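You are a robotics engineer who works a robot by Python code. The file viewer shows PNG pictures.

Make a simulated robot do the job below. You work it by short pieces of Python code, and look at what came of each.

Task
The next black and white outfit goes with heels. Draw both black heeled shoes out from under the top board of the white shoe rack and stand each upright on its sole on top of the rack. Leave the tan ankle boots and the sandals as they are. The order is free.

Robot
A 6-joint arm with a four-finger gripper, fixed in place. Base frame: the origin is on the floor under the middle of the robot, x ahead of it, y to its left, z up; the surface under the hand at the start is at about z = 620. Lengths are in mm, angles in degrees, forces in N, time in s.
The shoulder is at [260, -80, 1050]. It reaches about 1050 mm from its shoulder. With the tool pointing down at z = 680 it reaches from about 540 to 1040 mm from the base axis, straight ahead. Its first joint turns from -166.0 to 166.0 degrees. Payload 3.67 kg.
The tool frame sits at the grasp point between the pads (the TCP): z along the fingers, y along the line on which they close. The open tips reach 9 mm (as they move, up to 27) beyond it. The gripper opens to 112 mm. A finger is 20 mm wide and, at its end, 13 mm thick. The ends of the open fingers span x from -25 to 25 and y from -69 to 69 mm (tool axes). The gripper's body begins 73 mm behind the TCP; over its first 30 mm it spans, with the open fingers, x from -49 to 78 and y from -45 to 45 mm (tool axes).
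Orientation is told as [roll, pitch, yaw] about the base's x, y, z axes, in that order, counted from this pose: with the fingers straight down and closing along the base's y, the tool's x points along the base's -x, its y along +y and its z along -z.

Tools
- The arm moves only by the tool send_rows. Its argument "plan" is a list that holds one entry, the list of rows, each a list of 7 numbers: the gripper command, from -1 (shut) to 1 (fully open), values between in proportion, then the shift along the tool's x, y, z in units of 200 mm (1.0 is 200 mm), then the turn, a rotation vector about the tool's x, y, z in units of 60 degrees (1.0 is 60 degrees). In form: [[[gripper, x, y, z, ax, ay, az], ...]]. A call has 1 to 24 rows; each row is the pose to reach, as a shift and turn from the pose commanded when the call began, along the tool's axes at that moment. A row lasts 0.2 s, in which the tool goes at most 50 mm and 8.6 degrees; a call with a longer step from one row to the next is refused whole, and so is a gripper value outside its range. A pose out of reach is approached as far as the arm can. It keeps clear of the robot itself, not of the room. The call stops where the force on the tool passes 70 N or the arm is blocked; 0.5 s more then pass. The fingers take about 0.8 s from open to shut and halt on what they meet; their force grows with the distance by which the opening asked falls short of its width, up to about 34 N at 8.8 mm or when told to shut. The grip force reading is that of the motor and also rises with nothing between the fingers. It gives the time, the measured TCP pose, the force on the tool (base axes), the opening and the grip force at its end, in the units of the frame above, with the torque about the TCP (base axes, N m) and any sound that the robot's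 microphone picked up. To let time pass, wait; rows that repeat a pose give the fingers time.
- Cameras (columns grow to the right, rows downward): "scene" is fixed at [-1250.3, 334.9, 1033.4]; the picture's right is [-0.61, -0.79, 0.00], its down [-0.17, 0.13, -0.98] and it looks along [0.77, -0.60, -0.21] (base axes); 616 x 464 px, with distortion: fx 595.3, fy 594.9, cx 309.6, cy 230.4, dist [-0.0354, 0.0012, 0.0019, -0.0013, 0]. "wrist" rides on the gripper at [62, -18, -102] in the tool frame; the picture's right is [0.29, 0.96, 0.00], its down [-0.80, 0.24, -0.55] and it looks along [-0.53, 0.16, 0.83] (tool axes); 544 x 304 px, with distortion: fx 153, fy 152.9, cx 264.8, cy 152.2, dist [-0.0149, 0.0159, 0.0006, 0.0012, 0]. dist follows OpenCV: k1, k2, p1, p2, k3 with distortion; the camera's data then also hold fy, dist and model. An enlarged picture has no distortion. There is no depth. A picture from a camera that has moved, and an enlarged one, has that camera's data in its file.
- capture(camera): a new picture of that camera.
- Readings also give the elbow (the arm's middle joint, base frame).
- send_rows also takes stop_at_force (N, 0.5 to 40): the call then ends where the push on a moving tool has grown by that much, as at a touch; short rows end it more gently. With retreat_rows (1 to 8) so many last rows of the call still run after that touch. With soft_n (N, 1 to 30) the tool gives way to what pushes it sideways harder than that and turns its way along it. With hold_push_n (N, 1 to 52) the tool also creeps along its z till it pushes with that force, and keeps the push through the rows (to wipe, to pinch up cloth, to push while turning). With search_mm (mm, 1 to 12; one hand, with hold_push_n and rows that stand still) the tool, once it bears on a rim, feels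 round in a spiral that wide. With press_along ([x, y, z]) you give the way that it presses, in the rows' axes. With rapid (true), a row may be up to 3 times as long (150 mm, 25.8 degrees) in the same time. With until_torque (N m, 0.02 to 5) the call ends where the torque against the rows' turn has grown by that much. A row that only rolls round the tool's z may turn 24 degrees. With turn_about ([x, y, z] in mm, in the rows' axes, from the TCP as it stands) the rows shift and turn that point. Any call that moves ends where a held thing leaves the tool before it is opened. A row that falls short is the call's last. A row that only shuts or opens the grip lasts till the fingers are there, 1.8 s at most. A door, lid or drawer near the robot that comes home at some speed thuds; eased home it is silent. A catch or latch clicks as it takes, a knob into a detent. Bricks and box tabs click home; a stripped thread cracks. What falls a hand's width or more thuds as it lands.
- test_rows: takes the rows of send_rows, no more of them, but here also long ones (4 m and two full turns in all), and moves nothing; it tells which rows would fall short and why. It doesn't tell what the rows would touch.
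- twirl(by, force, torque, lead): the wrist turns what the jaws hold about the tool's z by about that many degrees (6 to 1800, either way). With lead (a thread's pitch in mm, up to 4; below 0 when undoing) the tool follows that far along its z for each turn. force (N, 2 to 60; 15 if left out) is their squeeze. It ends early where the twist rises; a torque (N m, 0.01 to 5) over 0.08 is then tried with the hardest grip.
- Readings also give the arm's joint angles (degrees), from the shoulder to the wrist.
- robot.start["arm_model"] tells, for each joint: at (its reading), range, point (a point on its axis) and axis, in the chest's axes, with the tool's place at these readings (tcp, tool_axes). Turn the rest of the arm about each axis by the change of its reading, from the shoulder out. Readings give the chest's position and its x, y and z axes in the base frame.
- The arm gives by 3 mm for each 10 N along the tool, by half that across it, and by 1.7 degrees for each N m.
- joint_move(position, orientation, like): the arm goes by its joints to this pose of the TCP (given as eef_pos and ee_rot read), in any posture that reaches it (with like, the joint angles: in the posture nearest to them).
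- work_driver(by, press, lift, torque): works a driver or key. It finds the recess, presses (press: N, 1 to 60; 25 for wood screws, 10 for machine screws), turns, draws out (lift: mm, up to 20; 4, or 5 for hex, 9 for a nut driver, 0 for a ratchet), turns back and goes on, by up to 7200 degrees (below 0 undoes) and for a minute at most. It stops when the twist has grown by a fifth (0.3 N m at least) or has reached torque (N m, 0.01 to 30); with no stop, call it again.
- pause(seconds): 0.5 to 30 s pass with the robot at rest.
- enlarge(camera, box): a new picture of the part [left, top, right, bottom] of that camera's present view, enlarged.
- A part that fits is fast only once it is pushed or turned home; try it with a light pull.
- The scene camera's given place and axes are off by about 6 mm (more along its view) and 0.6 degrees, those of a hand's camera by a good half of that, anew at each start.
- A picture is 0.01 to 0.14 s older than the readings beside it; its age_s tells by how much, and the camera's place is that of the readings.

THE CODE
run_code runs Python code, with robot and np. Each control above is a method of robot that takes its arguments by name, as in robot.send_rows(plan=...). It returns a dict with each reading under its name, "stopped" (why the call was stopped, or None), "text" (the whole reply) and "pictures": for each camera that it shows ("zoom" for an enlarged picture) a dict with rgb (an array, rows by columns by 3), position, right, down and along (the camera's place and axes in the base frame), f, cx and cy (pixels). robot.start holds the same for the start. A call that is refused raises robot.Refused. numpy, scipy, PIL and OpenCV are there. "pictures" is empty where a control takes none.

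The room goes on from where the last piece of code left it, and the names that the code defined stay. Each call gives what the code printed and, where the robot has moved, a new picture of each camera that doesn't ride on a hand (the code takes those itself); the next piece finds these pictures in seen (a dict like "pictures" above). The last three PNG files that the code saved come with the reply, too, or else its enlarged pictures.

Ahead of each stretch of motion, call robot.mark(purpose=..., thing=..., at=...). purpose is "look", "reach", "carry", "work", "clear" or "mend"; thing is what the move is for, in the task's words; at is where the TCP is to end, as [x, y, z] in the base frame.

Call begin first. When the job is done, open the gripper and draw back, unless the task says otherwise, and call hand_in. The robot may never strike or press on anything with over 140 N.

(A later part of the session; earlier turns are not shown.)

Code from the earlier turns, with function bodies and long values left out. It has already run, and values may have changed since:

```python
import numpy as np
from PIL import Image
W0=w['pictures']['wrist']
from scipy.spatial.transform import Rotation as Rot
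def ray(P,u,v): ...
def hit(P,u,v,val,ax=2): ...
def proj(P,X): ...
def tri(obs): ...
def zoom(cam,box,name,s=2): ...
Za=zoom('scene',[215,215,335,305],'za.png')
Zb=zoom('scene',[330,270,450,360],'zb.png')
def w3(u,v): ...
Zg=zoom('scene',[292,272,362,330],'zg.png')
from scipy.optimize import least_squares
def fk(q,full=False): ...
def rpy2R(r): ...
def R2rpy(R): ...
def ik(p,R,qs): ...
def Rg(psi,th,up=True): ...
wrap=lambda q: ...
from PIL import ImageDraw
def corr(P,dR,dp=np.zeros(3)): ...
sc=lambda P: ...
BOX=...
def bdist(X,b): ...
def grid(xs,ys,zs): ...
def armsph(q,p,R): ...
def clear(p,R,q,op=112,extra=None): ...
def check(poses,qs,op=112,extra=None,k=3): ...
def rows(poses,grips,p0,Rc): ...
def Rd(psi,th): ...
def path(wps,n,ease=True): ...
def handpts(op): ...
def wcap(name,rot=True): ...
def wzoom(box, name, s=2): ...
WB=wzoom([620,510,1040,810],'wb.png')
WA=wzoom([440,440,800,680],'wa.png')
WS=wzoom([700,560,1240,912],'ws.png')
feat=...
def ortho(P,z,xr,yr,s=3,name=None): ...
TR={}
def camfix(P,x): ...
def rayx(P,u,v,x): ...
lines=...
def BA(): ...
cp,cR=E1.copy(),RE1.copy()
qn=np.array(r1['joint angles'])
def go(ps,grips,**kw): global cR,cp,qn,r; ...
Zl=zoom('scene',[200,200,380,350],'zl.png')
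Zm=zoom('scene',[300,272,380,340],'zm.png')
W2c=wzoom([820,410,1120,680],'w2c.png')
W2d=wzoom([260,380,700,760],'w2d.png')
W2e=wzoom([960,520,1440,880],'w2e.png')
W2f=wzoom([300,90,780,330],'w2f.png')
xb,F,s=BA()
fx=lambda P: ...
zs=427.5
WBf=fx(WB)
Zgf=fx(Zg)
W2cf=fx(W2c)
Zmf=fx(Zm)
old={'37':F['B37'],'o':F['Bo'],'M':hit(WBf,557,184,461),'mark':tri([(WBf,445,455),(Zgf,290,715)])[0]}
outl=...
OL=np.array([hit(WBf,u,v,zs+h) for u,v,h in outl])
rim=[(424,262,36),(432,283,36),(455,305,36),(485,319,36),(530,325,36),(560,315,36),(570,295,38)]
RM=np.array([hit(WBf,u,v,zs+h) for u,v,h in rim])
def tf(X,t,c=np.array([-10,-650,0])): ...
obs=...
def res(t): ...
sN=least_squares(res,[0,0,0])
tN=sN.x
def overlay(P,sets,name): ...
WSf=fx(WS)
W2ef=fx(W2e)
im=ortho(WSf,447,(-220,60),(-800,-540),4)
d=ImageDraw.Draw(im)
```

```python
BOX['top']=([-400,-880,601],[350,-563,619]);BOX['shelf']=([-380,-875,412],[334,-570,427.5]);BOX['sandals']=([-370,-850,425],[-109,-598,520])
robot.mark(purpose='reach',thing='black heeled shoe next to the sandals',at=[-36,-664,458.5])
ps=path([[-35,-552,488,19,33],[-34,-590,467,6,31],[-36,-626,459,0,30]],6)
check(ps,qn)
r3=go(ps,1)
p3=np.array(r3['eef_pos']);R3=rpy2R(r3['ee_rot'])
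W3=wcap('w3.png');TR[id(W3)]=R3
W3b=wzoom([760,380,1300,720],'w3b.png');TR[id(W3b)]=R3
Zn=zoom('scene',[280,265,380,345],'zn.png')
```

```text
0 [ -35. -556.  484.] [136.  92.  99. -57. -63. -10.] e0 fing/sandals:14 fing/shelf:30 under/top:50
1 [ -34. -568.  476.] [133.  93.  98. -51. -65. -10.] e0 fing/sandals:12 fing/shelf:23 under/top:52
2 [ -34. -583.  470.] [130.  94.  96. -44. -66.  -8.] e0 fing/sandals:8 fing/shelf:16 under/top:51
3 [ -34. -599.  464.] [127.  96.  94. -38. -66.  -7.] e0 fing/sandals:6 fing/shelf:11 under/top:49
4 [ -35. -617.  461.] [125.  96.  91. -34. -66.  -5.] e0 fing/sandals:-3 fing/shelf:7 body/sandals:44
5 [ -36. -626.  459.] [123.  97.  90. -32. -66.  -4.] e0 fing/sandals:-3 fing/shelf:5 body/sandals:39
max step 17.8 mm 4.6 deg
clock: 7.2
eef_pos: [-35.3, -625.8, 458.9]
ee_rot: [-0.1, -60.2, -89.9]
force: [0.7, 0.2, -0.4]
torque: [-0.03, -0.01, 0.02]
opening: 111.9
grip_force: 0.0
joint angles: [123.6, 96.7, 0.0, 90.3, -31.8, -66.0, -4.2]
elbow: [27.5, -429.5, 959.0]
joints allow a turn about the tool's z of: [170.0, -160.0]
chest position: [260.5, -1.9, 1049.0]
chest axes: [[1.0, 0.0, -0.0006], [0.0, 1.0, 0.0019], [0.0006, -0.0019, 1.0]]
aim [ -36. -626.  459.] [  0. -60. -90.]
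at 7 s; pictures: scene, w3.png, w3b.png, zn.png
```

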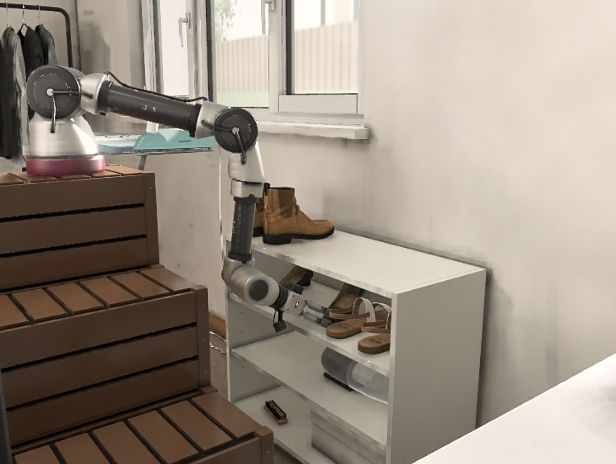

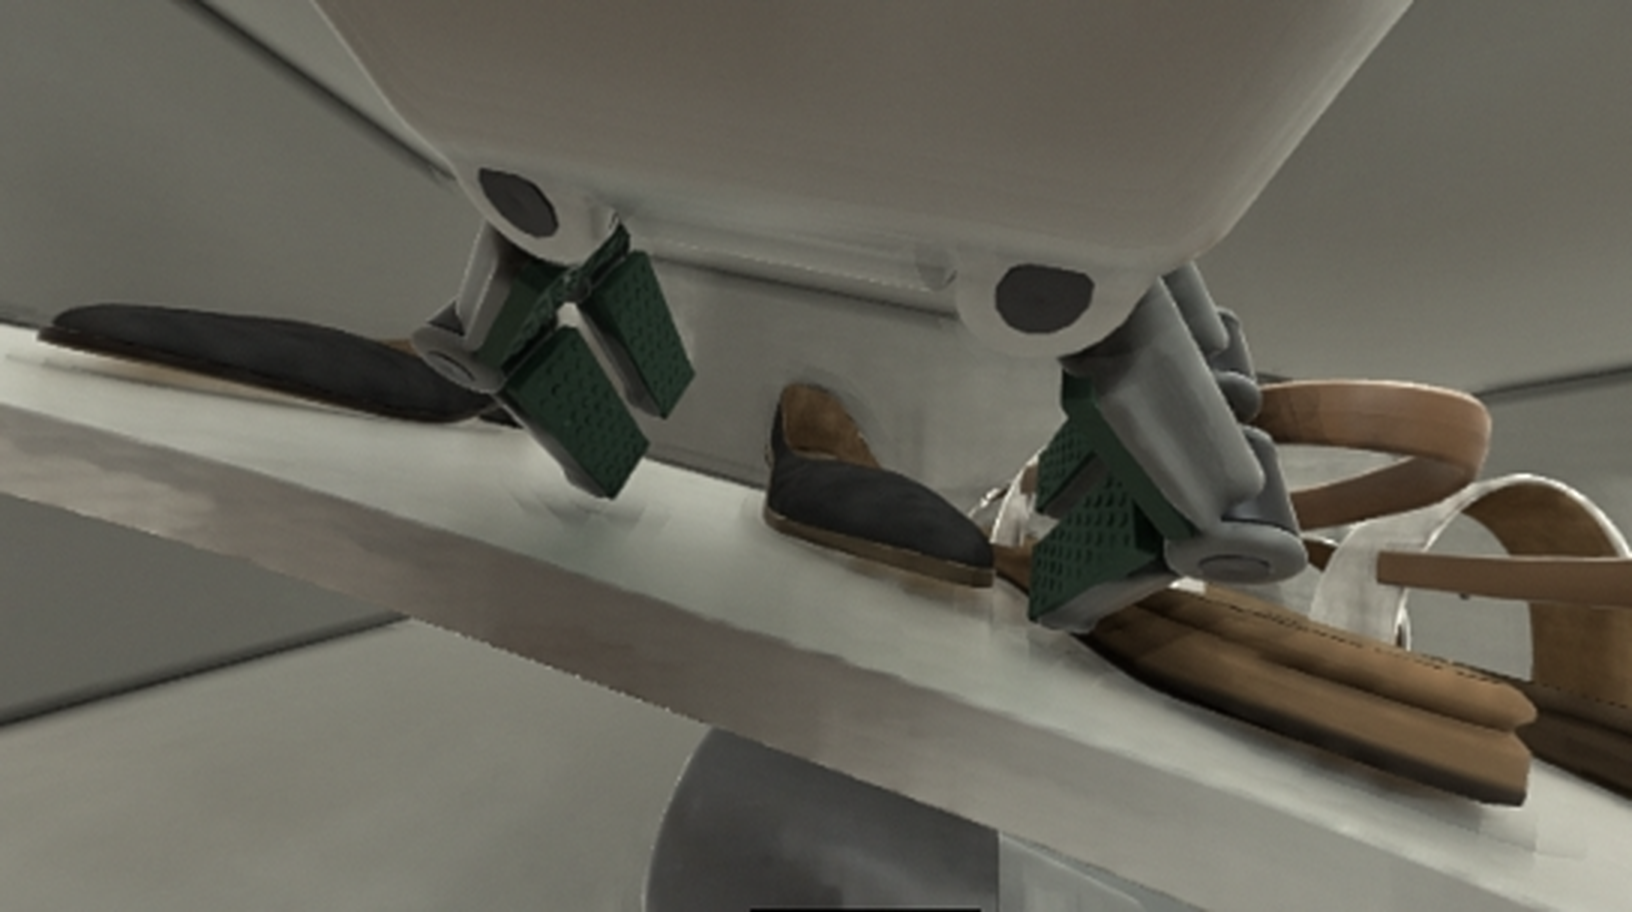

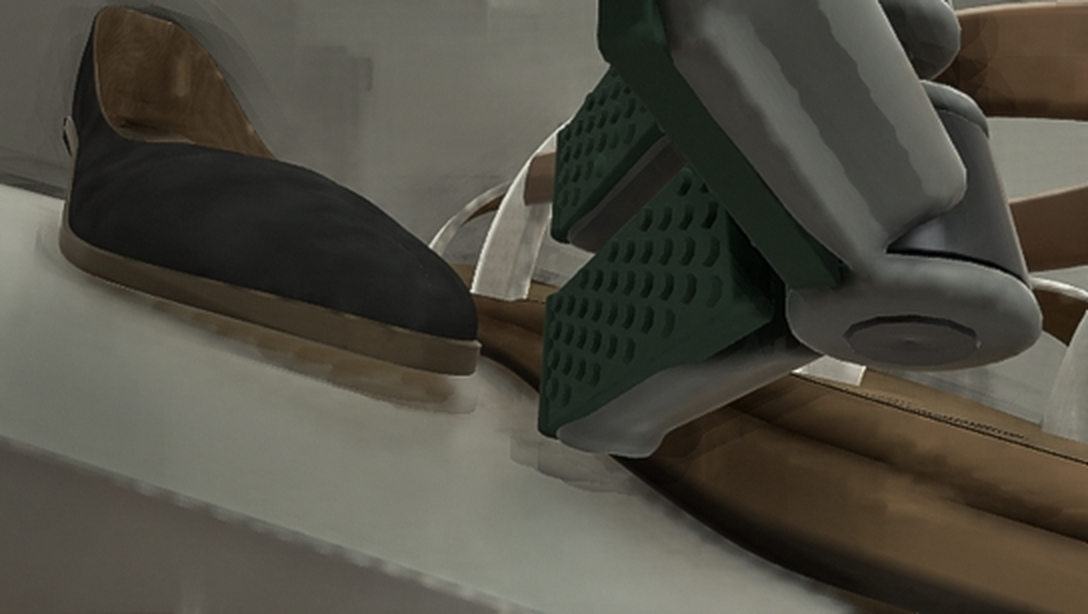

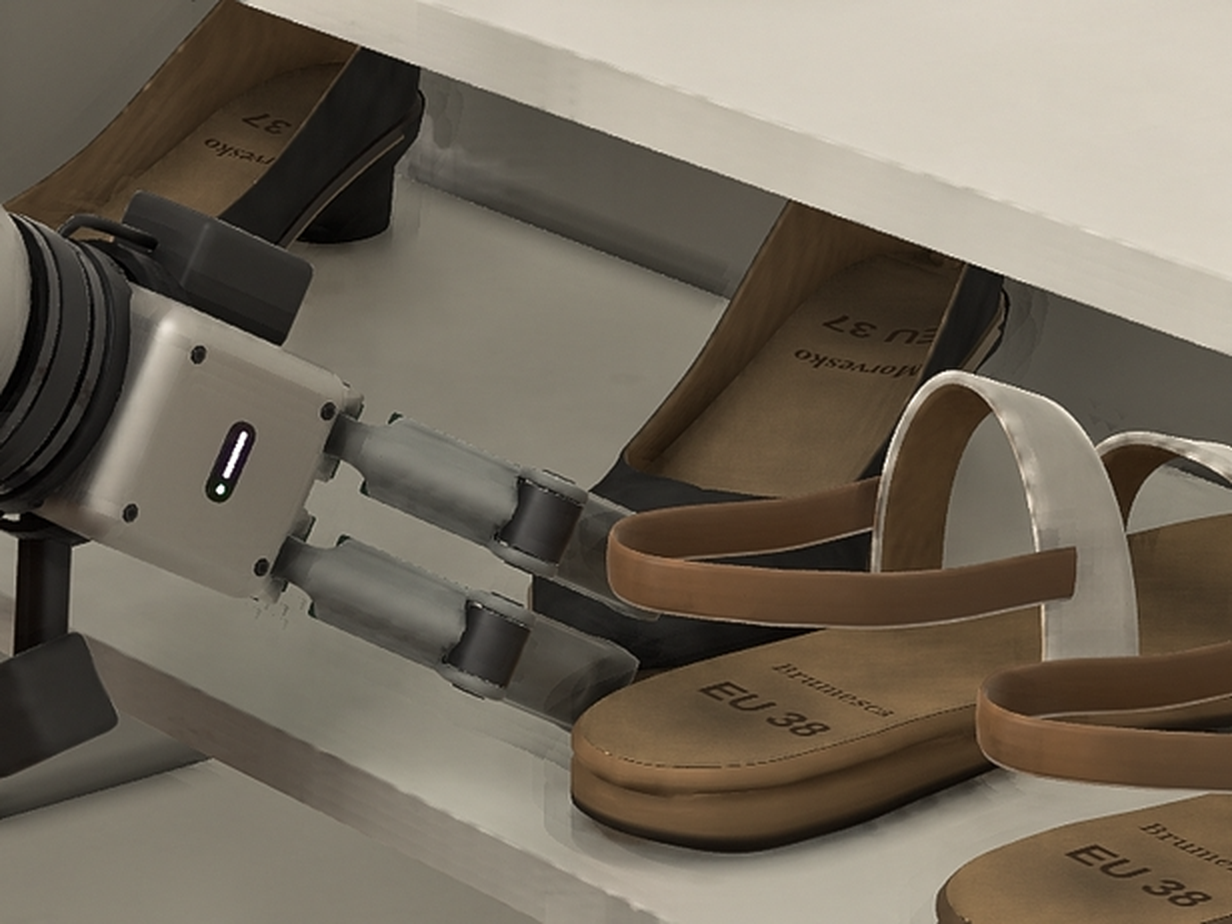

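```python
W3f=fx(W3b)
tipc=np.array([[25,-56,9],[5,-56,9],[25,-69,9]])
now=p3+tipc@R3.T
print(now)
overlay(W3f,[(tf(OL,tN),'red'),(now,'cyan'),(now+[0,-20,0],'yellow'),(now+[0,-38,0],'lime')],'ov1.png')
print('sandal foot edge',[hit(W3f,u,v,427.5).round(0) for u,v in [(485,358),(535,392),(620,465),(700,522),(800,577)]])
print('toe silhouette',[hit(W3f,478,355,y,1).round(1) for y in (-636,-642,-648,-655)])
```

```text
[[ -91.3 -621.2  432.8]
 [ -91.3 -631.1  450.1]
 [-104.3 -621.2  432.8]]
sandal foot edge [array([-109., -733.,  428.]), array([-113., -698.,  428.]), array([-113., -646.,  428.]), array([-116., -624.,  428.]), array([-121., -612.,  428.])]
toe silhouette [array([ -85.6, -636. ,  439.5]), array([ -87. , -642. ,  438.7]), array([ -88.3, -648. ,  438. ]), array([ -89.9, -655. ,  437.2])]
at 7 s; pictures: ov1.png
```

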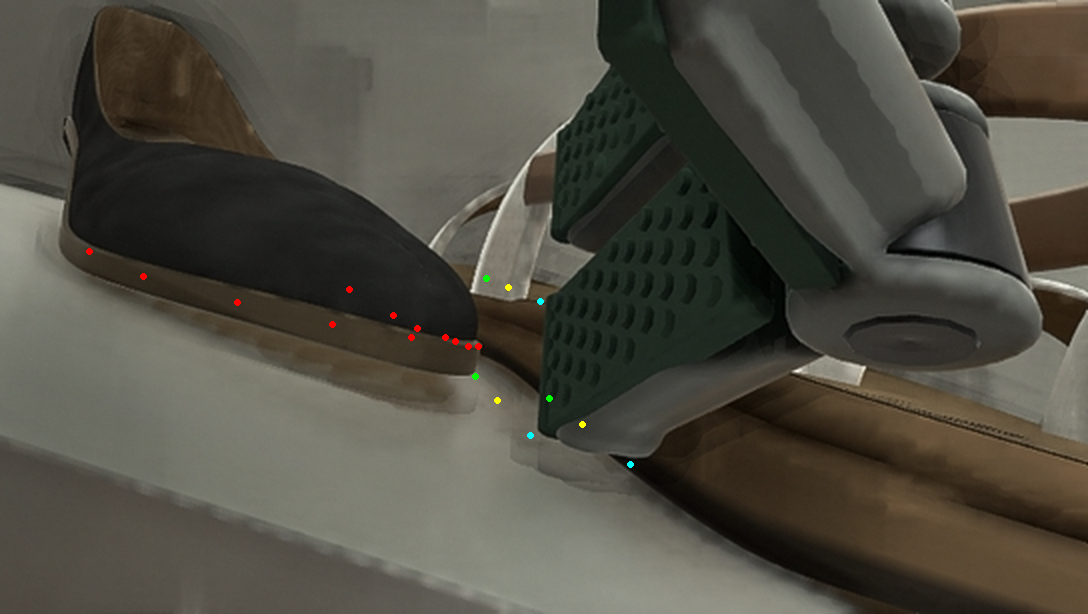

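```python
robot.mark(purpose='work',thing='black heeled shoe next to the sandals: ease its toe away from the sandal',at=[1,-664,458.5])
W=[[-36.3,-634,458.8,0,30],[-36.5,-646,458.6,0,30],[-36.5,-657,458.5,0,30],[-35.5,-664,458.5,0,30],[-29,-665,458.5,0,30],[-21,-665,458.5,0,30],[-12,-664.5,458.5,0,30],[-4,-664,458.5,0,30],[1,-664,458.5,0,30]]
ps=[(np.array(w[:3],float),Rd(*w[3:])) for w in W]
r4=go(ps,1)
p4=np.array(r4['eef_pos']);R4=rpy2R(r4['ee_rot'])
W4b=wzoom([560,280,1180,680],'w4b.png');TR[id(W4b)]=R4
Zo=zoom('scene',[280,265,380,345],'zo.png')
```

```text
max step 12.0 mm 0.0 deg
clock: 9.5
eef_pos: [0.5, -662.3, 458.8]
ee_rot: [-0.3, -60.0, -89.8]
force: [-0.5, 0.2, 0.7]
torque: [0.0, 0.01, -0.01]
opening: 111.9
grip_force: 0.9
joint angles: [116.6, 96.9, 0.0, 87.9, -25.4, -64.5, -2.5]
elbow: [74.2, -451.5, 955.3]
joints allow a turn about the tool's z of: [170.0, -170.0]
chest position: [260.6, -2.0, 1049.0]
chest axes: [[1.0, 0.0, -0.0007], [0.0, 1.0, 0.002], [0.0007, -0.002, 1.0]]
aim [   1.  -664.   458.5] [  0. -60. -90.]
at 9 s; pictures: scene, w4b.png, zo.png
```

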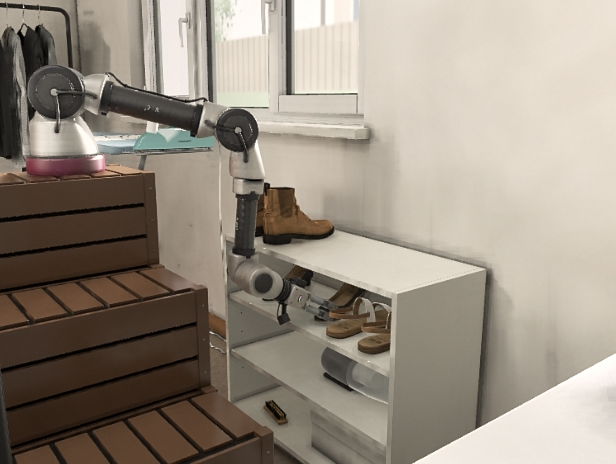

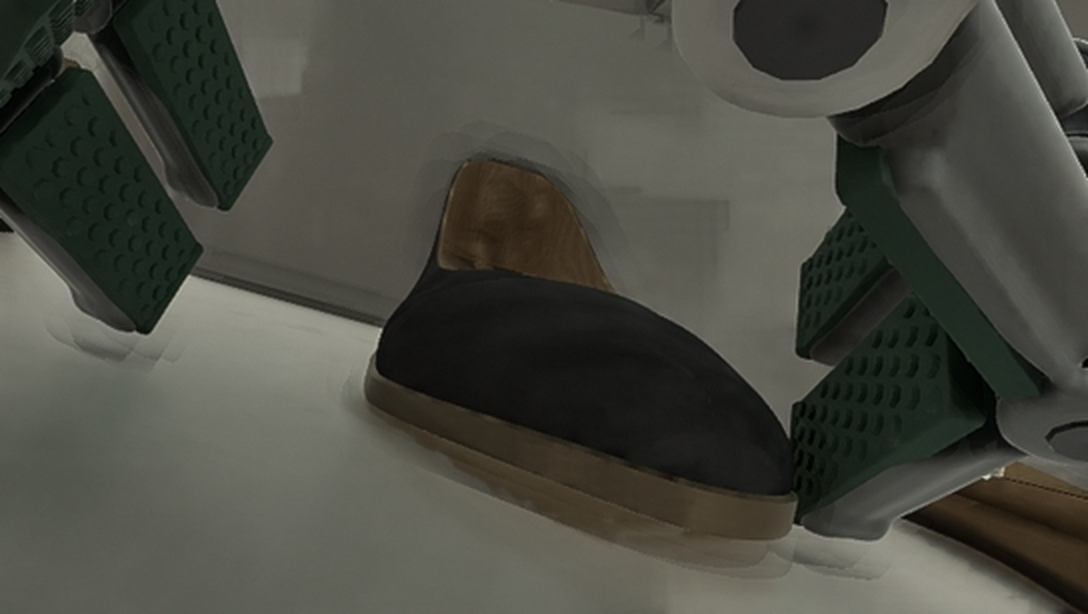

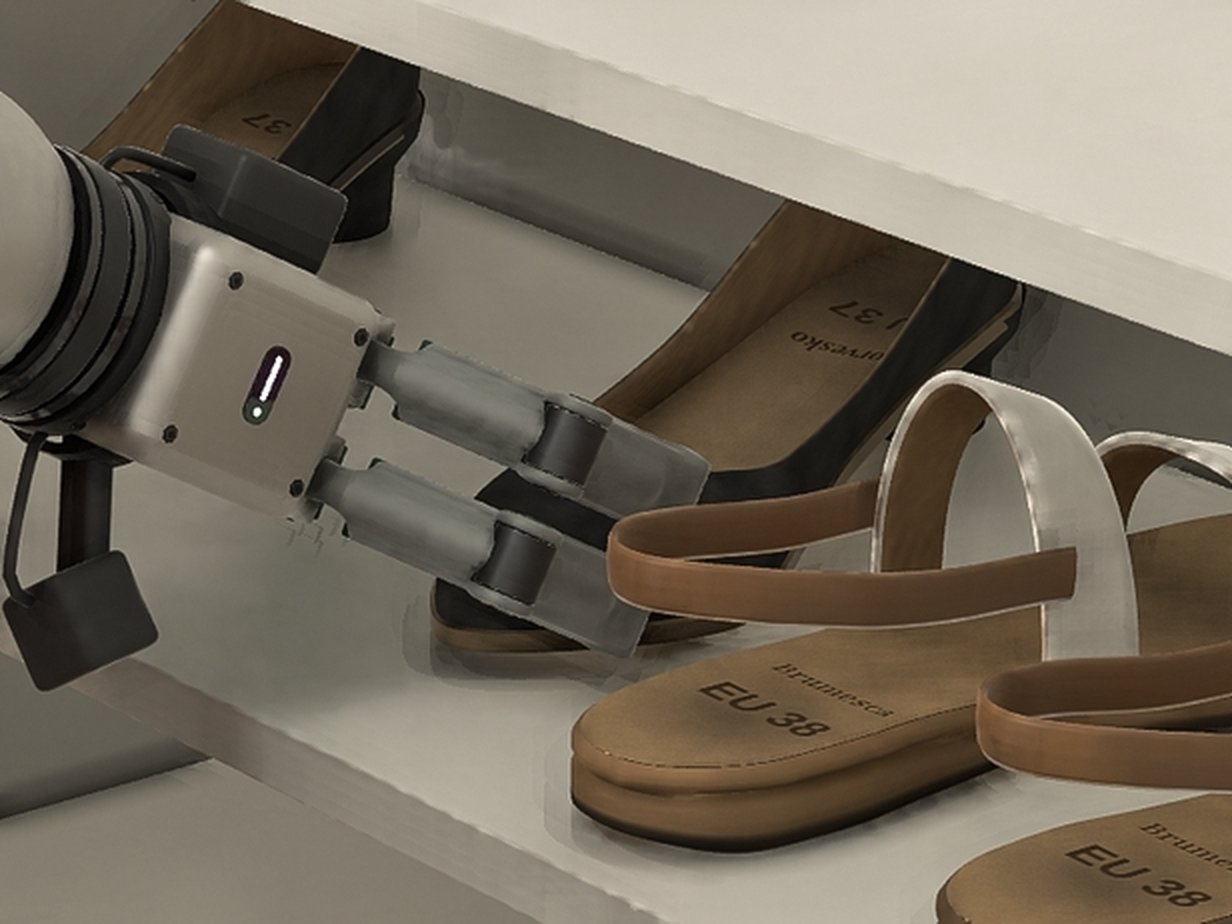

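```python
W4f=fx(W4b);Zof=fx(Zo)
obs=[('37',Zof,857,310),('o',Zof,799,338),('mark',W4f,707,400)]
sN=least_squares(res,[0,0,0]);t4=sN.x;print(t4,sN.fun)
overlay(W4f,[(tf(OL,t4),'red'),(tf(RM,t4),'cyan')],'ov2.png')
overlay(Zof,[(tf(OL,t4),'red'),(tf(RM,t4),'cyan')],'ov3.png')
print(tf(OL,t4))
print('text mid',tf((old['o']+old['M'])/2,t4))
im=ortho(WBf,436,(-100,100),(-760,-560),5,'o1.png')
```

```text
[ -4.9 -47.7  -4.4] [-0.7 -0.8  0.   0.1  0.2 -0.2  4.2 -0.7 -0.1]
[[  18.7 -678.8  433.5]
 [   6.3 -662.5  433.5]
 [ -10.5 -645.8  435.5]
 [ -24.8 -634.   437.5]
 [ -35.5 -627.4  439.5]
 [ -42.8 -628.8  440.5]
 [ -50.1 -637.5  439.5]
 [ -54.6 -651.8  437.5]
 [ -57.7 -672.   435.5]
 [ -59.1 -693.1  433.5]
 [ -57.3 -707.6  433.5]
 [ -49.3 -724.1  435.5]]
text mid [  13.6 -797.7  461.1]
at 9 s; pictures: ov2.png, ov3.png, o1.png
```

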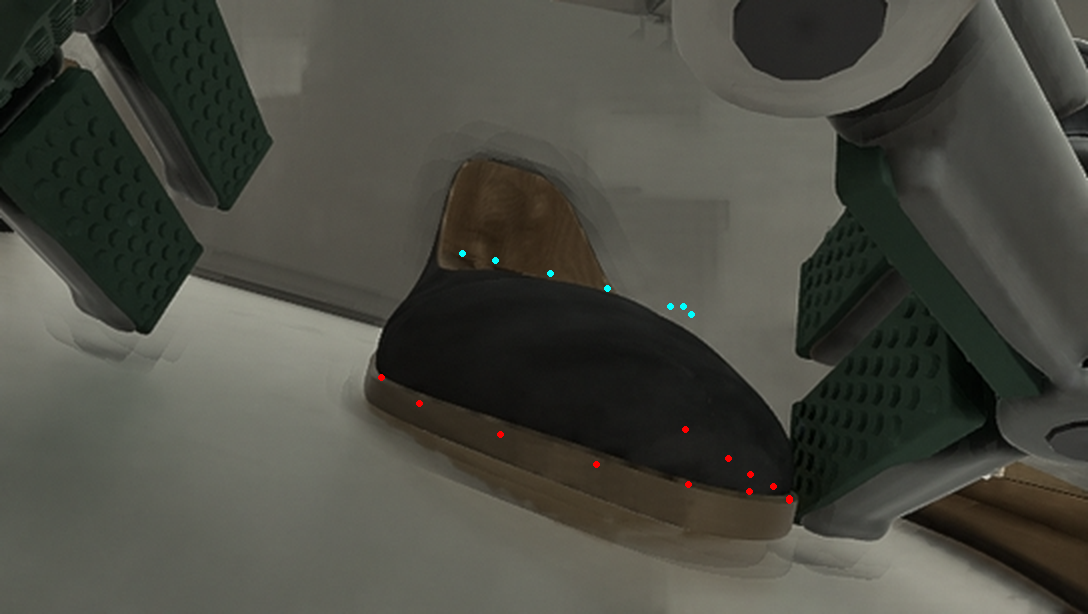

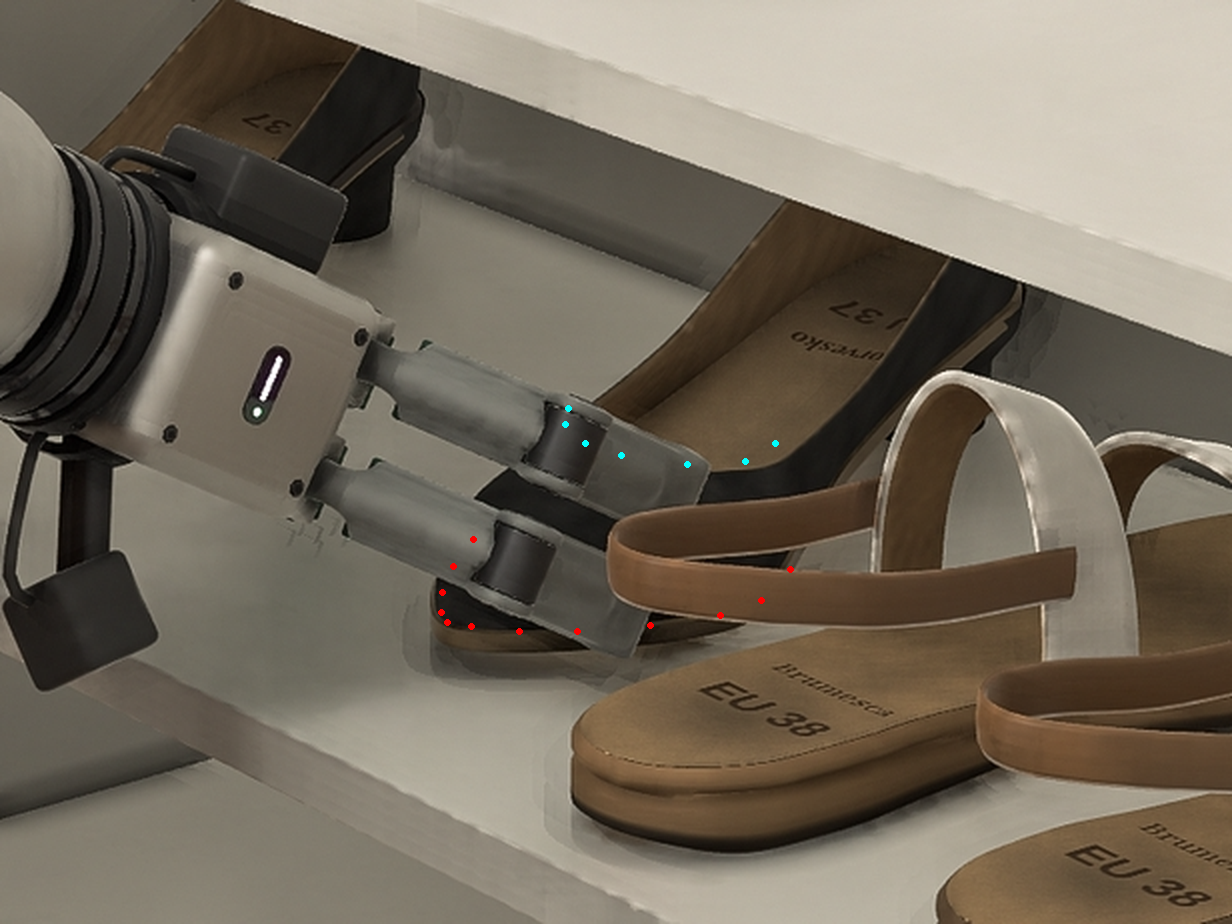

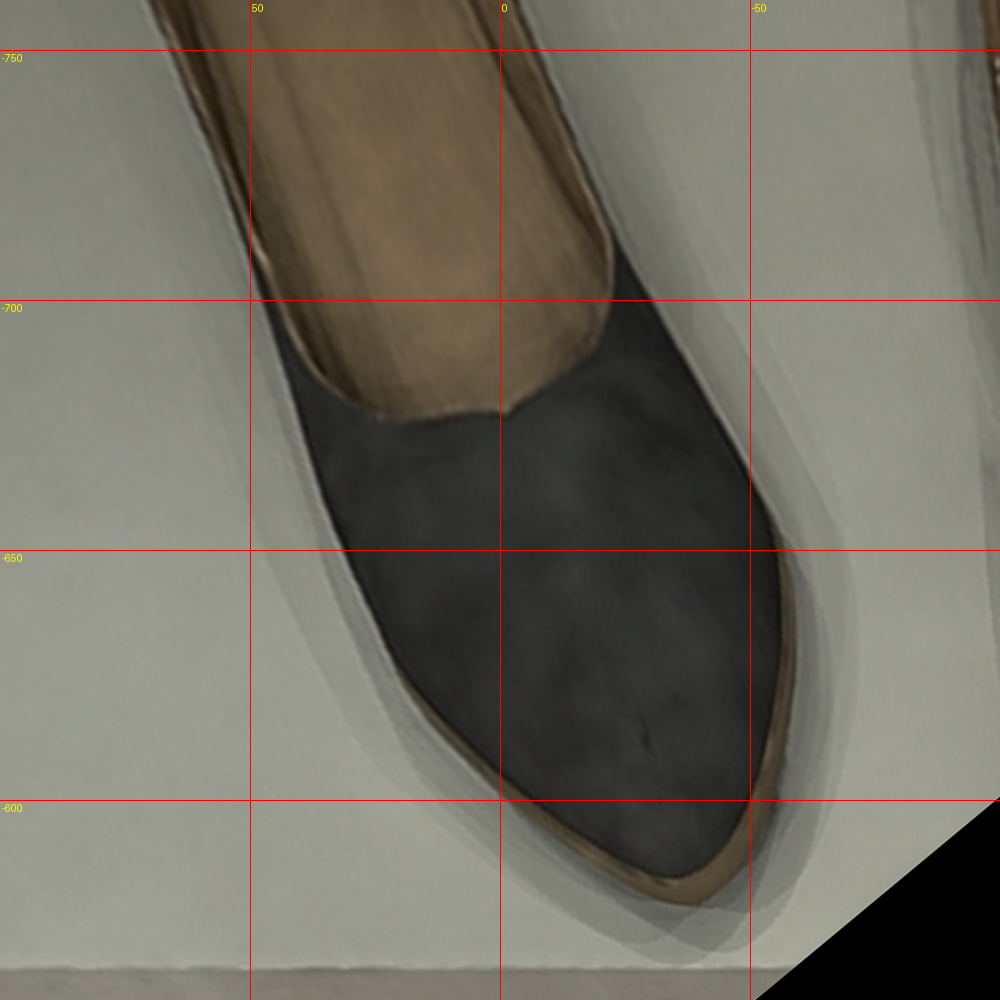

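```python
for uv in [(42,690),(158,645),(122,550),(3,603)]:
    print(uv,[ (R4.T@(hit(Zof,*uv,x,0)-p4)).round(0) for x in (-36,-28,-20)])
c=np.array([69.4,-20.2,-113.6]);M=np.array([[.29,.96,0],[-.8,.24,-.55],[-.53,.16,.83]])
camc=c+grid([-12,12],[-12,12],[-12,14])@M
overlay(Zof,[(p4+camc@R4.T,'red'),(p4+np.array([[25,-69,9],[5,-69,9],[-25,-69,9]])@R4.T,'cyan')],'ov3.png')
W=[[-4,-668,459.5,2,29.7],[-11,-678,460.5,7,29],[-15,-690,461.5,13,28],[-16.5,-697,462,16,27.5]]
ps=[(np.array(w[:3],float),Rd(*w[3:])) for w in W]
check(ps,qn,k=5);check(ps[-1:],qn,80,k=5)
```

```text
(42, 690) [array([  84.,  -37., -128.]), array([  84.,  -29., -122.]), array([  85.,  -21., -115.])]
(158, 645) [array([  65.,  -37., -102.]), array([ 65., -29., -95.]), array([ 65., -21., -88.])]
(122, 550) [array([  48.,  -37., -123.]), array([  48.,  -29., -117.]), array([  48.,  -21., -110.])]
(3, 603) [array([  69.,  -37., -149.]), array([  69.,  -29., -143.]), array([  70.,  -21., -136.])]
0 [  -4. -668.  460.] [118.  97.  86. -29. -63.  -2.] e0 fing/shelf:6 under/shelf:26 cam/shelf:26 fing/sandals:27 w3/top:31
1 [ -11. -678.  460.] [121.  98.  83. -37. -62.  -1.] e0 fing/shelf:7 fing/sandals:16 cam/shelf:17 under/shelf:26 w3/top:26
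2 [ -15. -690.  462.] [123.  99.  79. -47. -61.   2.] e0 fing/shelf:8 fing/sandals:8 cam/shelf:13 w3/top:21 under/shelf:25
3 [ -16. -697.  462.] [124. 100.  76. -52. -60.   4.] e0 fing/sandals:5 fing/shelf:8 cam/shelf:12 w3/top:17 body/sandals:22
0 [ -16. -697.  462.] [124. 100.  76. -52. -60.   4.] e0 fing/shelf:2 cam/shelf:12 w3/top:17 body/sandals:22 fing/sandals:23
at 9 s; pictures: ov3.png
```

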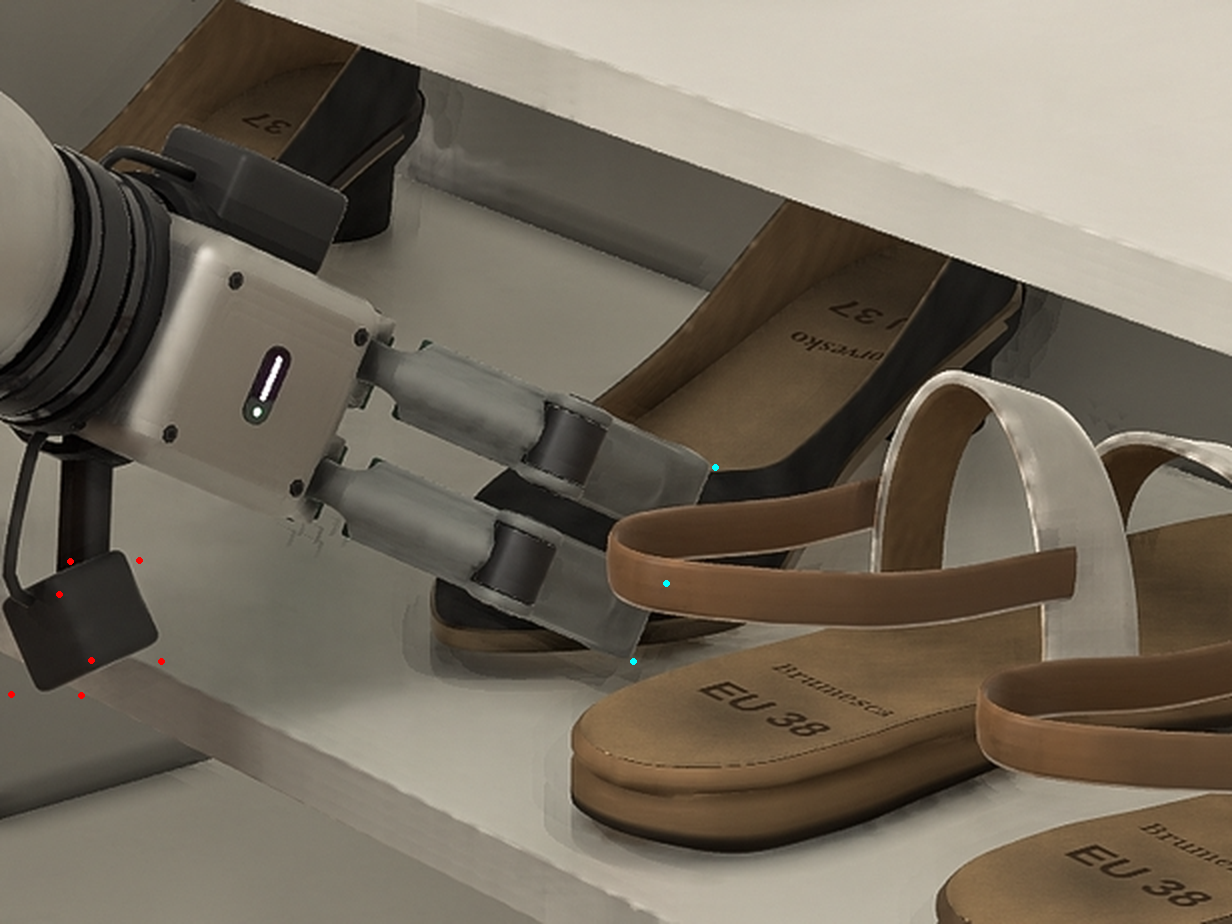

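```python
robot.mark(purpose='reach',thing='black heeled shoe next to the sandals',at=[-16.5,-698,461.5])
W=[[-4,-667,459,2,29.5],[-11,-677,460,7,28.5],[-15,-690,461,13,27.3],[-16.5,-698,461.5,16,26.5]]
ps=[(np.array(w[:3],float),Rd(*w[3:])) for w in W]
ps+=[ps[-1]]*4
r5=go(ps,[1,1,1,1,.6,.4,-1,-1])
p5=np.array(r5['eef_pos']);R5=rpy2R(r5['ee_rot'])
W5b=wzoom([460,230,1260,760],'w5b.png');TR[id(W5b)]=R5
Zp=zoom('scene',[250,235,380,345],'zp.png')
```

```text
max step 13.6 mm 6.1 deg
clock: 12.4
eef_pos: [-17.0, -696.3, 461.4]
ee_rot: [0.0, -63.1, -74.2]
force: [-0.8, 1.7, 2.3]
mean force: [0.05, 1.29, 1.81]
torque: [0.04, 0.06, -0.03]
opening: 81.3
grip_force: 33.2
joint angles: [124.4, 99.7, 0.0, 76.5, -51.9, -60.8, 3.4]
elbow: [28.0, -421.4, 939.3]
joints allow a turn about the tool's z of: [160.0, -170.0]
chest position: [260.5, -1.8, 1049.0]
chest axes: [[1.0, 0.0, -0.0006], [0.0, 1.0, 0.0018], [0.0006, -0.0018, 1.0]]
aim [ -16.5 -698.   461.5] [  0.  -63.5 -74. ]
at 12 s; pictures: scene, w5b.png, zp.png
```

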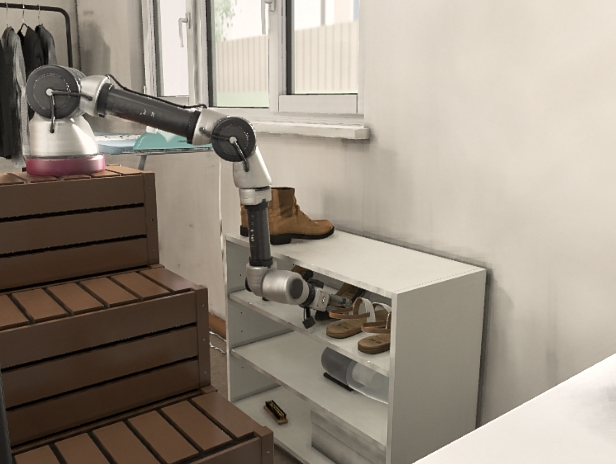

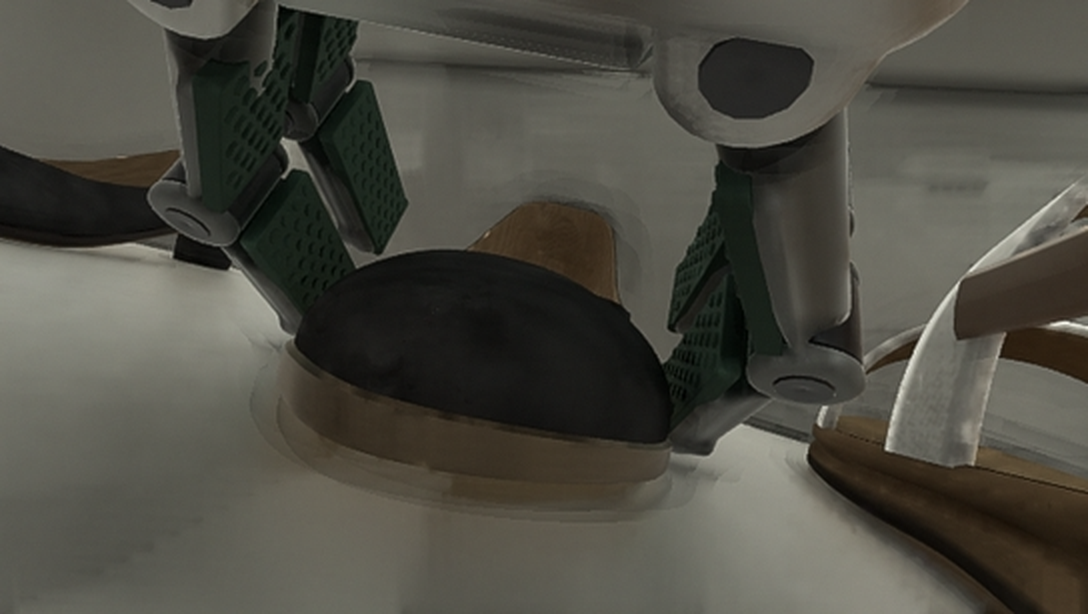

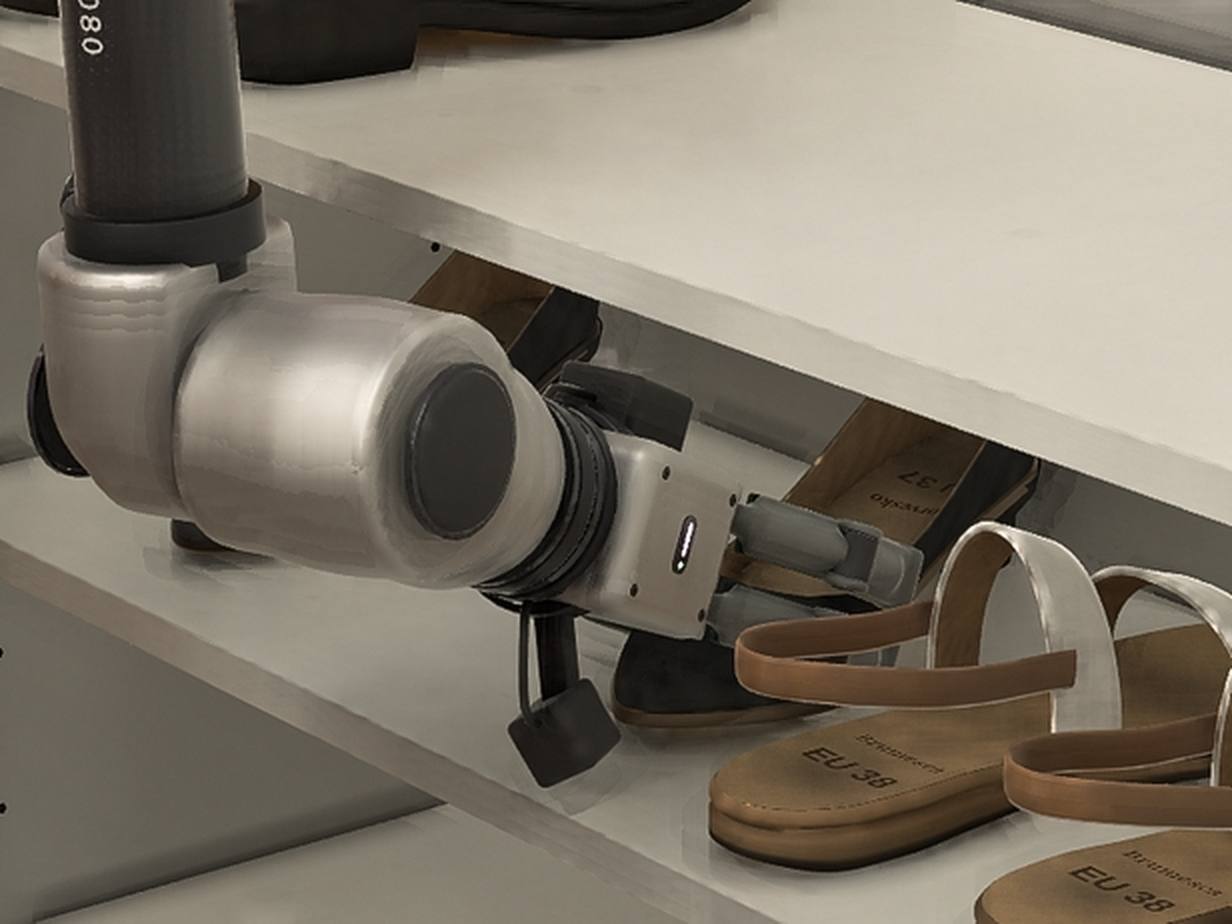

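```python
print('heel top',tri([(W2cf,440,72),(fx(W3b),140,7),]),[hit(W2cf,440,72,y,1) for y in (-840,-850)])
def shoepts(p,R,psi):
    a=np.radians(psi);f=np.array([np.sin(a),-np.cos(a),0]);l=np.array([np.cos(a),np.sin(a),0]);o=np.array([p[0],p[1],zs])
    S=[]
    for d,w,z0,z1 in [(-75,8,6,20),(-40,32,2,30),(0,42,0,36),(40,38,8,50),(80,33,25,70),(120,32,0,90),(150,30,0,102),(170,14,35,105)]:
        for s_ in (-1,0,1):
            for z in (z0,(z0+z1)/2,z1): S.append(o+f*d+l*w*s_+[0,0,z])
    return (np.array(S)-p)@R
SH=shoepts(p5,R5,16)
BOX['shoeA']=([160,-850,427],[290,-600,535])
wpB=[[-16.5,-698,461.5,16,26.5],[-22,-650,474,16.5,26.5],[-32,-595,488,20,28],[-62,-525,510,33,32],[-105,-455,530,52,34],[-118,-418,580,58,34],[-122,-415,660,56,33],[-135,-470,705,42,30],[-165,-590,700,18,27],[-185,-668,675,6,26.5]]
ps=path(wpB,32)
check(ps,qn,81,SH,k=4)
```

```text
heel top (array([  36.1, -850.2,  518.7]), [np.float64(1.175007092985028), np.float64(1.175007092984987)]) [array([  31.7, -840. ,  517.6]), array([  34.9, -850. ,  518.2])]
0 [ -18. -683.  465.] [125.  99.  79. -52. -62.   2.] e0 SHOE/shelf:4 fing/shelf:6 cam/shelf:13 fing/sandals:22
1 [ -21. -654.  473.] [128.  97.  84. -54. -64.  -1.] e0 SHOE/shelf:11 fing/shelf:13 fing/sandals:18 body/sandals:28
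2 [ -26. -626.  480.] [131.  96.  88. -57. -65.  -4.] e0 fing/sandals:13 SHOE/shelf:19 fing/shelf:20 under/top:31
3 [ -31. -600.  487.] [134.  94.  92. -61. -65.  -6.] e0 fing/sandals:13 SHOE/shelf:23 fing/shelf:27 under/top:31
4 [ -37. -578.  493.] [137.  92.  94. -67. -64.  -7.] e0 fing/sandals:15 SHOE/shelf:27 SHOE/sandals:33 fing/shelf:33
5 [ -45. -559.  499.] [141.  91.  95. -73. -62.  -6.] e0 fing/sandals:21 SHOE/shelf:30 SHOE/sandals:33 under/top:38
6 [ -54. -541.  505.] [144.  90.  95. -81. -59.  -5.] e0 fing/sandals:23 w2/step2:30 SHOE/shelf:32 SHOE/top:38
7 [ -63. -524.  510.] [147.  89.  94. -89. -58.  -4.] e0 w2/step2:16 fend/step2:26 fing/sandals:26 SHOE/top:35
8 [ -72. -508.  514.] [150.  89.  92. -97. -57.  -1.] e0 w2/step2:4 fend/step2:15 SHOE/top:33 fing/sandals:36
9 [ -82. -493.  518.] [ 153.   89.   89. -106.  -57.    2.] e0 w2/step2:1 fend/step2:17 SHOE/top:31 SHOE/shelf:40
10 [ -92. -478.  521.] [ 155.   89.   86. -114.  -58.    5.] e0 w2/step2:15 SHOE/top:29 fend/step2:31 SHOE/shelf:42
11 [-101. -464.  526.] [ 157.   89.   84. -121.  -60.    8.] e0 SHOE/top:25 w2/step2:34 SHOE/shelf:47 fend/step2:48
12 [-108. -448.  535.] [ 158.   88.   82. -127.  -61.    9.] e0 SHOE/top:17 w2/step2:53 SHOE/shelf:57 fend/step2:65
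13 [-114. -428.  555.] [ 160.   86.   83. -132.  -63.   10.] e0 SHOE/top:23 w2/step2:75 SHOE/boots:81 fing/top:81
14 [-118. -418.  581.] [ 161.   83.   85. -134.  -64.   10.] e0 SHOE/top:38 fing/top:84 SHOE/boots:89 fing/step2:91
15 [-120. -416.  611.] [ 162.   79.   89. -135.  -64.   10.] e0 SHOE/top:41 fing/top:85 fing/step2:90 SHOE/boots:92
16 [-121. -415.  644.] [ 162.   75.   92. -134.  -65.   11.] e0 SHOE/top:44 fing/step2:89 fing/top:92 SHOE/boots:93
17 [-123. -416.  666.] [ 162.   72.   95. -133.  -66.   11.] e0 SHOE/top:40 fing/step2:94 SHOE/boots:95 fing/top:99
18 [-126. -426.  683.] [ 162.   70.   97. -130.  -66.   12.] e0 SHOE/top:29 SHOE/boots:92 fing/top:97 fing/step2:111
19 [-130. -444.  697.] [ 161.   69.   99. -124.  -65.   12.] e0 SHOE/top:33 SHOE/boots:87 fing/top:88 fing/step2:133
20 [-134. -464.  704.] [ 159.   68.  100. -118.  -65.   12.] e0 SHOE/top:43 fing/top:79 SHOE/boots:94 SHOE/sandals:150
21 [-138. -481.  705.] [ 158.   68.  101. -113.  -64.   12.] e0 SHOE/top:45 fing/top:69 SHOE/boots:107 SHOE/sandals:147
22 [-142. -499.  705.] [ 156.   68.  102. -107.  -64.   11.] e0 SHOE/top:46 fing/top:60 SHOE/boots:119 body/top:141
23 [-147. -518.  704.] [ 154.   68.  102. -101.  -63.   11.] e0 SHOE/top:47 fing/top:54 body/top:131 SHOE/boots:132
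24 [-152. -538.  703.] [152.  69. 102. -95. -62.  10.] e0 SHOE/top:48 fing/top:52 under/top:120 body/top:120
25 [-157. -558.  702.] [150.  69. 102. -89. -62.  10.] e0 SHOE/top:48 fing/top:51 under/top:106 body/top:110
26 [-162. -579.  701.] [148.  69. 101. -83. -61.  10.] e0 SHOE/top:47 fing/top:50 under/top:93 body/top:100
27 [-167. -599.  699.] [145.  70. 100. -77. -60.  11.] e0 SHOE/top:46 fing/top:48 under/top:81 cam/top:91
28 [-173. -620.  694.] [143.  71.  99. -71. -59.  11.] e0 SHOE/top:41 fing/top:43 under/top:68 cam/top:75
29 [-178. -642.  686.] [141.  72.  96. -66. -58.  12.] e0 SHOE/top:33 fing/top:35 under/top:56 cam/top:56
30 [-183. -659.  679.] [139.  74.  94. -62. -57.  12.] e0 SHOE/top:26 fing/top:28 cam/top:41 under/top:48
31 [-185. -668.  675.] [138.  75.  93. -60. -56.  12.] e0 SHOE/top:22 fing/top:24 cam/top:34 under/top:45
at 12 s; pictures: none, as the robot has not moved
```

```python
wp1=[[-16.5,-698,461.5,16,26.5],[-20,-665,472,16.3,26.5],[-27,-622,487,18,28]]
ps1=path(wp1,6)
wp2=[wp1[-1],[-40,-572,508,24,35],[-66,-520,532,34,41],[-102,-460,552,46,42],[-115,-418,600,52,40],[-120,-412,675,51,36],[-135,-475,712,38,30],[-165,-590,700,17,27],[-185,-668,672,6,26.5]]
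ps2=path(wp2,24)
q=check(ps1,qn,81,SH,k=4);check(ps2,q,81,SH,k=4)
print(robot.test_rows(plan=[rows((ps1+ps2)[::-1][::2][::-1],-1,cp,cR)])['text'])
robot.mark(purpose='carry',thing='black heeled shoe next to the sandals',at=[-185,-670,652])
r6=go(ps1,-1)
W6b=wzoom([460,230,1260,760],'w6b.png')
Zq=zoom('scene',[250,235,380,345],'zq.png')
```

```text
0 [ -17. -690.  464.] [125. 100.  77. -52. -62.   3.] e0 SHOE/shelf:3 fing/shelf:5 cam/shelf:12 fing/sandals:22
1 [ -19. -673.  469.] [126.  98.  81. -53. -63.   1.] e0 SHOE/shelf:8 fing/shelf:10 cam/shelf:19 fing/sandals:20
2 [ -21. -657.  475.] [128.  97.  84. -54. -64.  -1.] e0 SHOE/shelf:13 fing/shelf:15 fing/sandals:18 body/sandals:28
3 [ -24. -641.  480.] [129.  96.  87. -55. -64.  -2.] e0 fing/sandals:15 SHOE/shelf:18 fing/shelf:21 body/sandals:29
4 [ -26. -628.  485.] [131.  95.  89. -57. -64.  -4.] e0 fing/sandals:13 SHOE/shelf:21 under/top:25 fing/shelf:25
5 [ -27. -622.  487.] [131.  94.  90. -57. -64.  -4.] e0 fing/sandals:12 under/top:22 SHOE/shelf:23 fing/shelf:27
0 [ -29. -610.  492.] [133.  92.  92. -59. -63.  -5.] e0 fing/sandals:12 under/top:17 SHOE/shelf:23 fing/shelf:32
1 [ -35. -587.  502.] [135.  89.  96. -64. -59.  -6.] e0 under/top:16 fing/sandals:19 SHOE/shelf:24 body/top:32
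2 [ -43. -565.  511.] [138.  87.  99. -70. -56.  -6.] e0 under/top:19 fing/sandals:21 SHOE/shelf:27 body/top:31
3 [ -52. -545.  521.] [141.  84. 100. -77. -52.  -6.] e0 fing/sandals:22 SHOE/shelf:29 under/top:32 body/top:36
4 [ -63. -525.  530.] [144.  83. 101. -85. -49.  -4.] e0 fing/sandals:29 fing/top:33 SHOE/shelf:34 SHOE/sandals:40
5 [ -76. -504.  537.] [148.  82. 100. -94. -48.  -2.] e0 SHOE/top:35 fing/top:37 SHOE/shelf:39 fing/sandals:43
6 [ -90. -482.  543.] [ 152.   81.   97. -105.  -48.    2.] e0 SHOE/top:31 w2/step2:37 SHOE/shelf:44 fing/top:47
7 [-102. -461.  552.] [ 155.   81.   96. -114.  -49.    4.] e0 SHOE/top:23 w2/step2:44 SHOE/shelf:52 fend/step2:56
8 [-109. -437.  570.] [ 158.   79.   95. -122.  -51.    6.] e0 SHOE/top:3 w2/step2:66 fing/top:70 SHOE/boots:70
9 [-115. -419.  596.] [ 160.   77.   96. -127.  -54.    8.] e0 SHOE/top:23 SHOE/boots:82 fing/top:82 body/step2:84
10 [-117. -414.  631.] [ 161.   73.   99. -128.  -56.    8.] e0 SHOE/top:32 SHOE/boots:88 fing/step2:88 fing/top:88
11 [-119. -412.  667.] [ 162.   69.  101. -129.  -59.   10.] e0 SHOE/top:39 SHOE/boots:92 fing/step2:93 body/step2:102
12 [-122. -417.  687.] [ 162.   68.  102. -127.  -61.   10.] e0 SHOE/top:33 SHOE/boots:93 fing/step2:105 fing/top:109
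13 [-127. -438.  702.] [ 161.   67.  103. -122.  -63.   11.] e0 SHOE/top:35 SHOE/boots:88 fing/top:98 fing/step2:131
14 [-133. -464.  711.] [ 159.   66.  104. -114.  -63.   11.] e0 SHOE/top:49 fing/top:84 SHOE/boots:99 SHOE/sandals:154
15 [-138. -487.  712.] [ 157.   67.  104. -108.  -63.   10.] e0 SHOE/top:52 fing/top:72 SHOE/boots:114 w2/step2:151
16 [-144. -510.  710.] [ 155.   67.  104. -101.  -63.   10.] e0 SHOE/top:53 fing/top:62 SHOE/boots:129 body/top:142
17 [-150. -534.  708.] [152.  68. 104. -93. -62.  10.] e0 SHOE/top:52 fing/top:57 under/top:126 body/top:127
18 [-157. -559.  705.] [150.  68. 103. -86. -62.  10.] e0 SHOE/top:50 fing/top:54 under/top:108 body/top:112
19 [-164. -584.  701.] [147.  69. 102. -79. -61.  10.] e0 SHOE/top:48 fing/top:50 under/top:91 body/top:99
20 [-170. -610.  695.] [144.  70. 100. -73. -60.  10.] e0 SHOE/top:42 fing/top:44 under/top:73 cam/top:82
21 [-177. -636.  686.] [141.  72.  97. -67. -59.  11.] e0 SHOE/top:33 fing/top:35 under/top:57 cam/top:60
22 [-182. -657.  677.] [139.  74.  94. -62. -57.  12.] e0 SHOE/top:24 fing/top:26 cam/top:40 under/top:47
23 [-185. -668.  672.] [138.  75.  92. -60. -56.  12.] e0 SHOE/top:19 fing/top:21 cam/top:31 under/top:42
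max step 71.2 mm 10.1 deg
every row is in reach
max step 17.6 mm 0.9 deg
clock: 14.0
eef_pos: [-26.3, -621.7, 486.7]
ee_rot: [0.0, -62.1, -72.0]
force: [0.7, -0.3, -0.7]
torque: [-0.09, -0.06, 0.1]
opening: 81.3
grip_force: 32.5
joint angles: [131.5, 93.8, 0.0, 90.7, -57.6, -64.5, -4.3]
elbow: [-22.3, -394.7, 980.7]
joints allow a turn about the tool's z of: [170.0, -160.0]
chest position: [260.5, -1.8, 1049.0]
chest axes: [[1.0, 0.0001, -0.0005], [-0.0001, 1.0, 0.0018], [0.0005, -0.0018, 1.0]]
aim [ -27. -622.  487.] [  0. -62. -72.]
at 14 s; pictures: scene, w6b.png, zq.png
```

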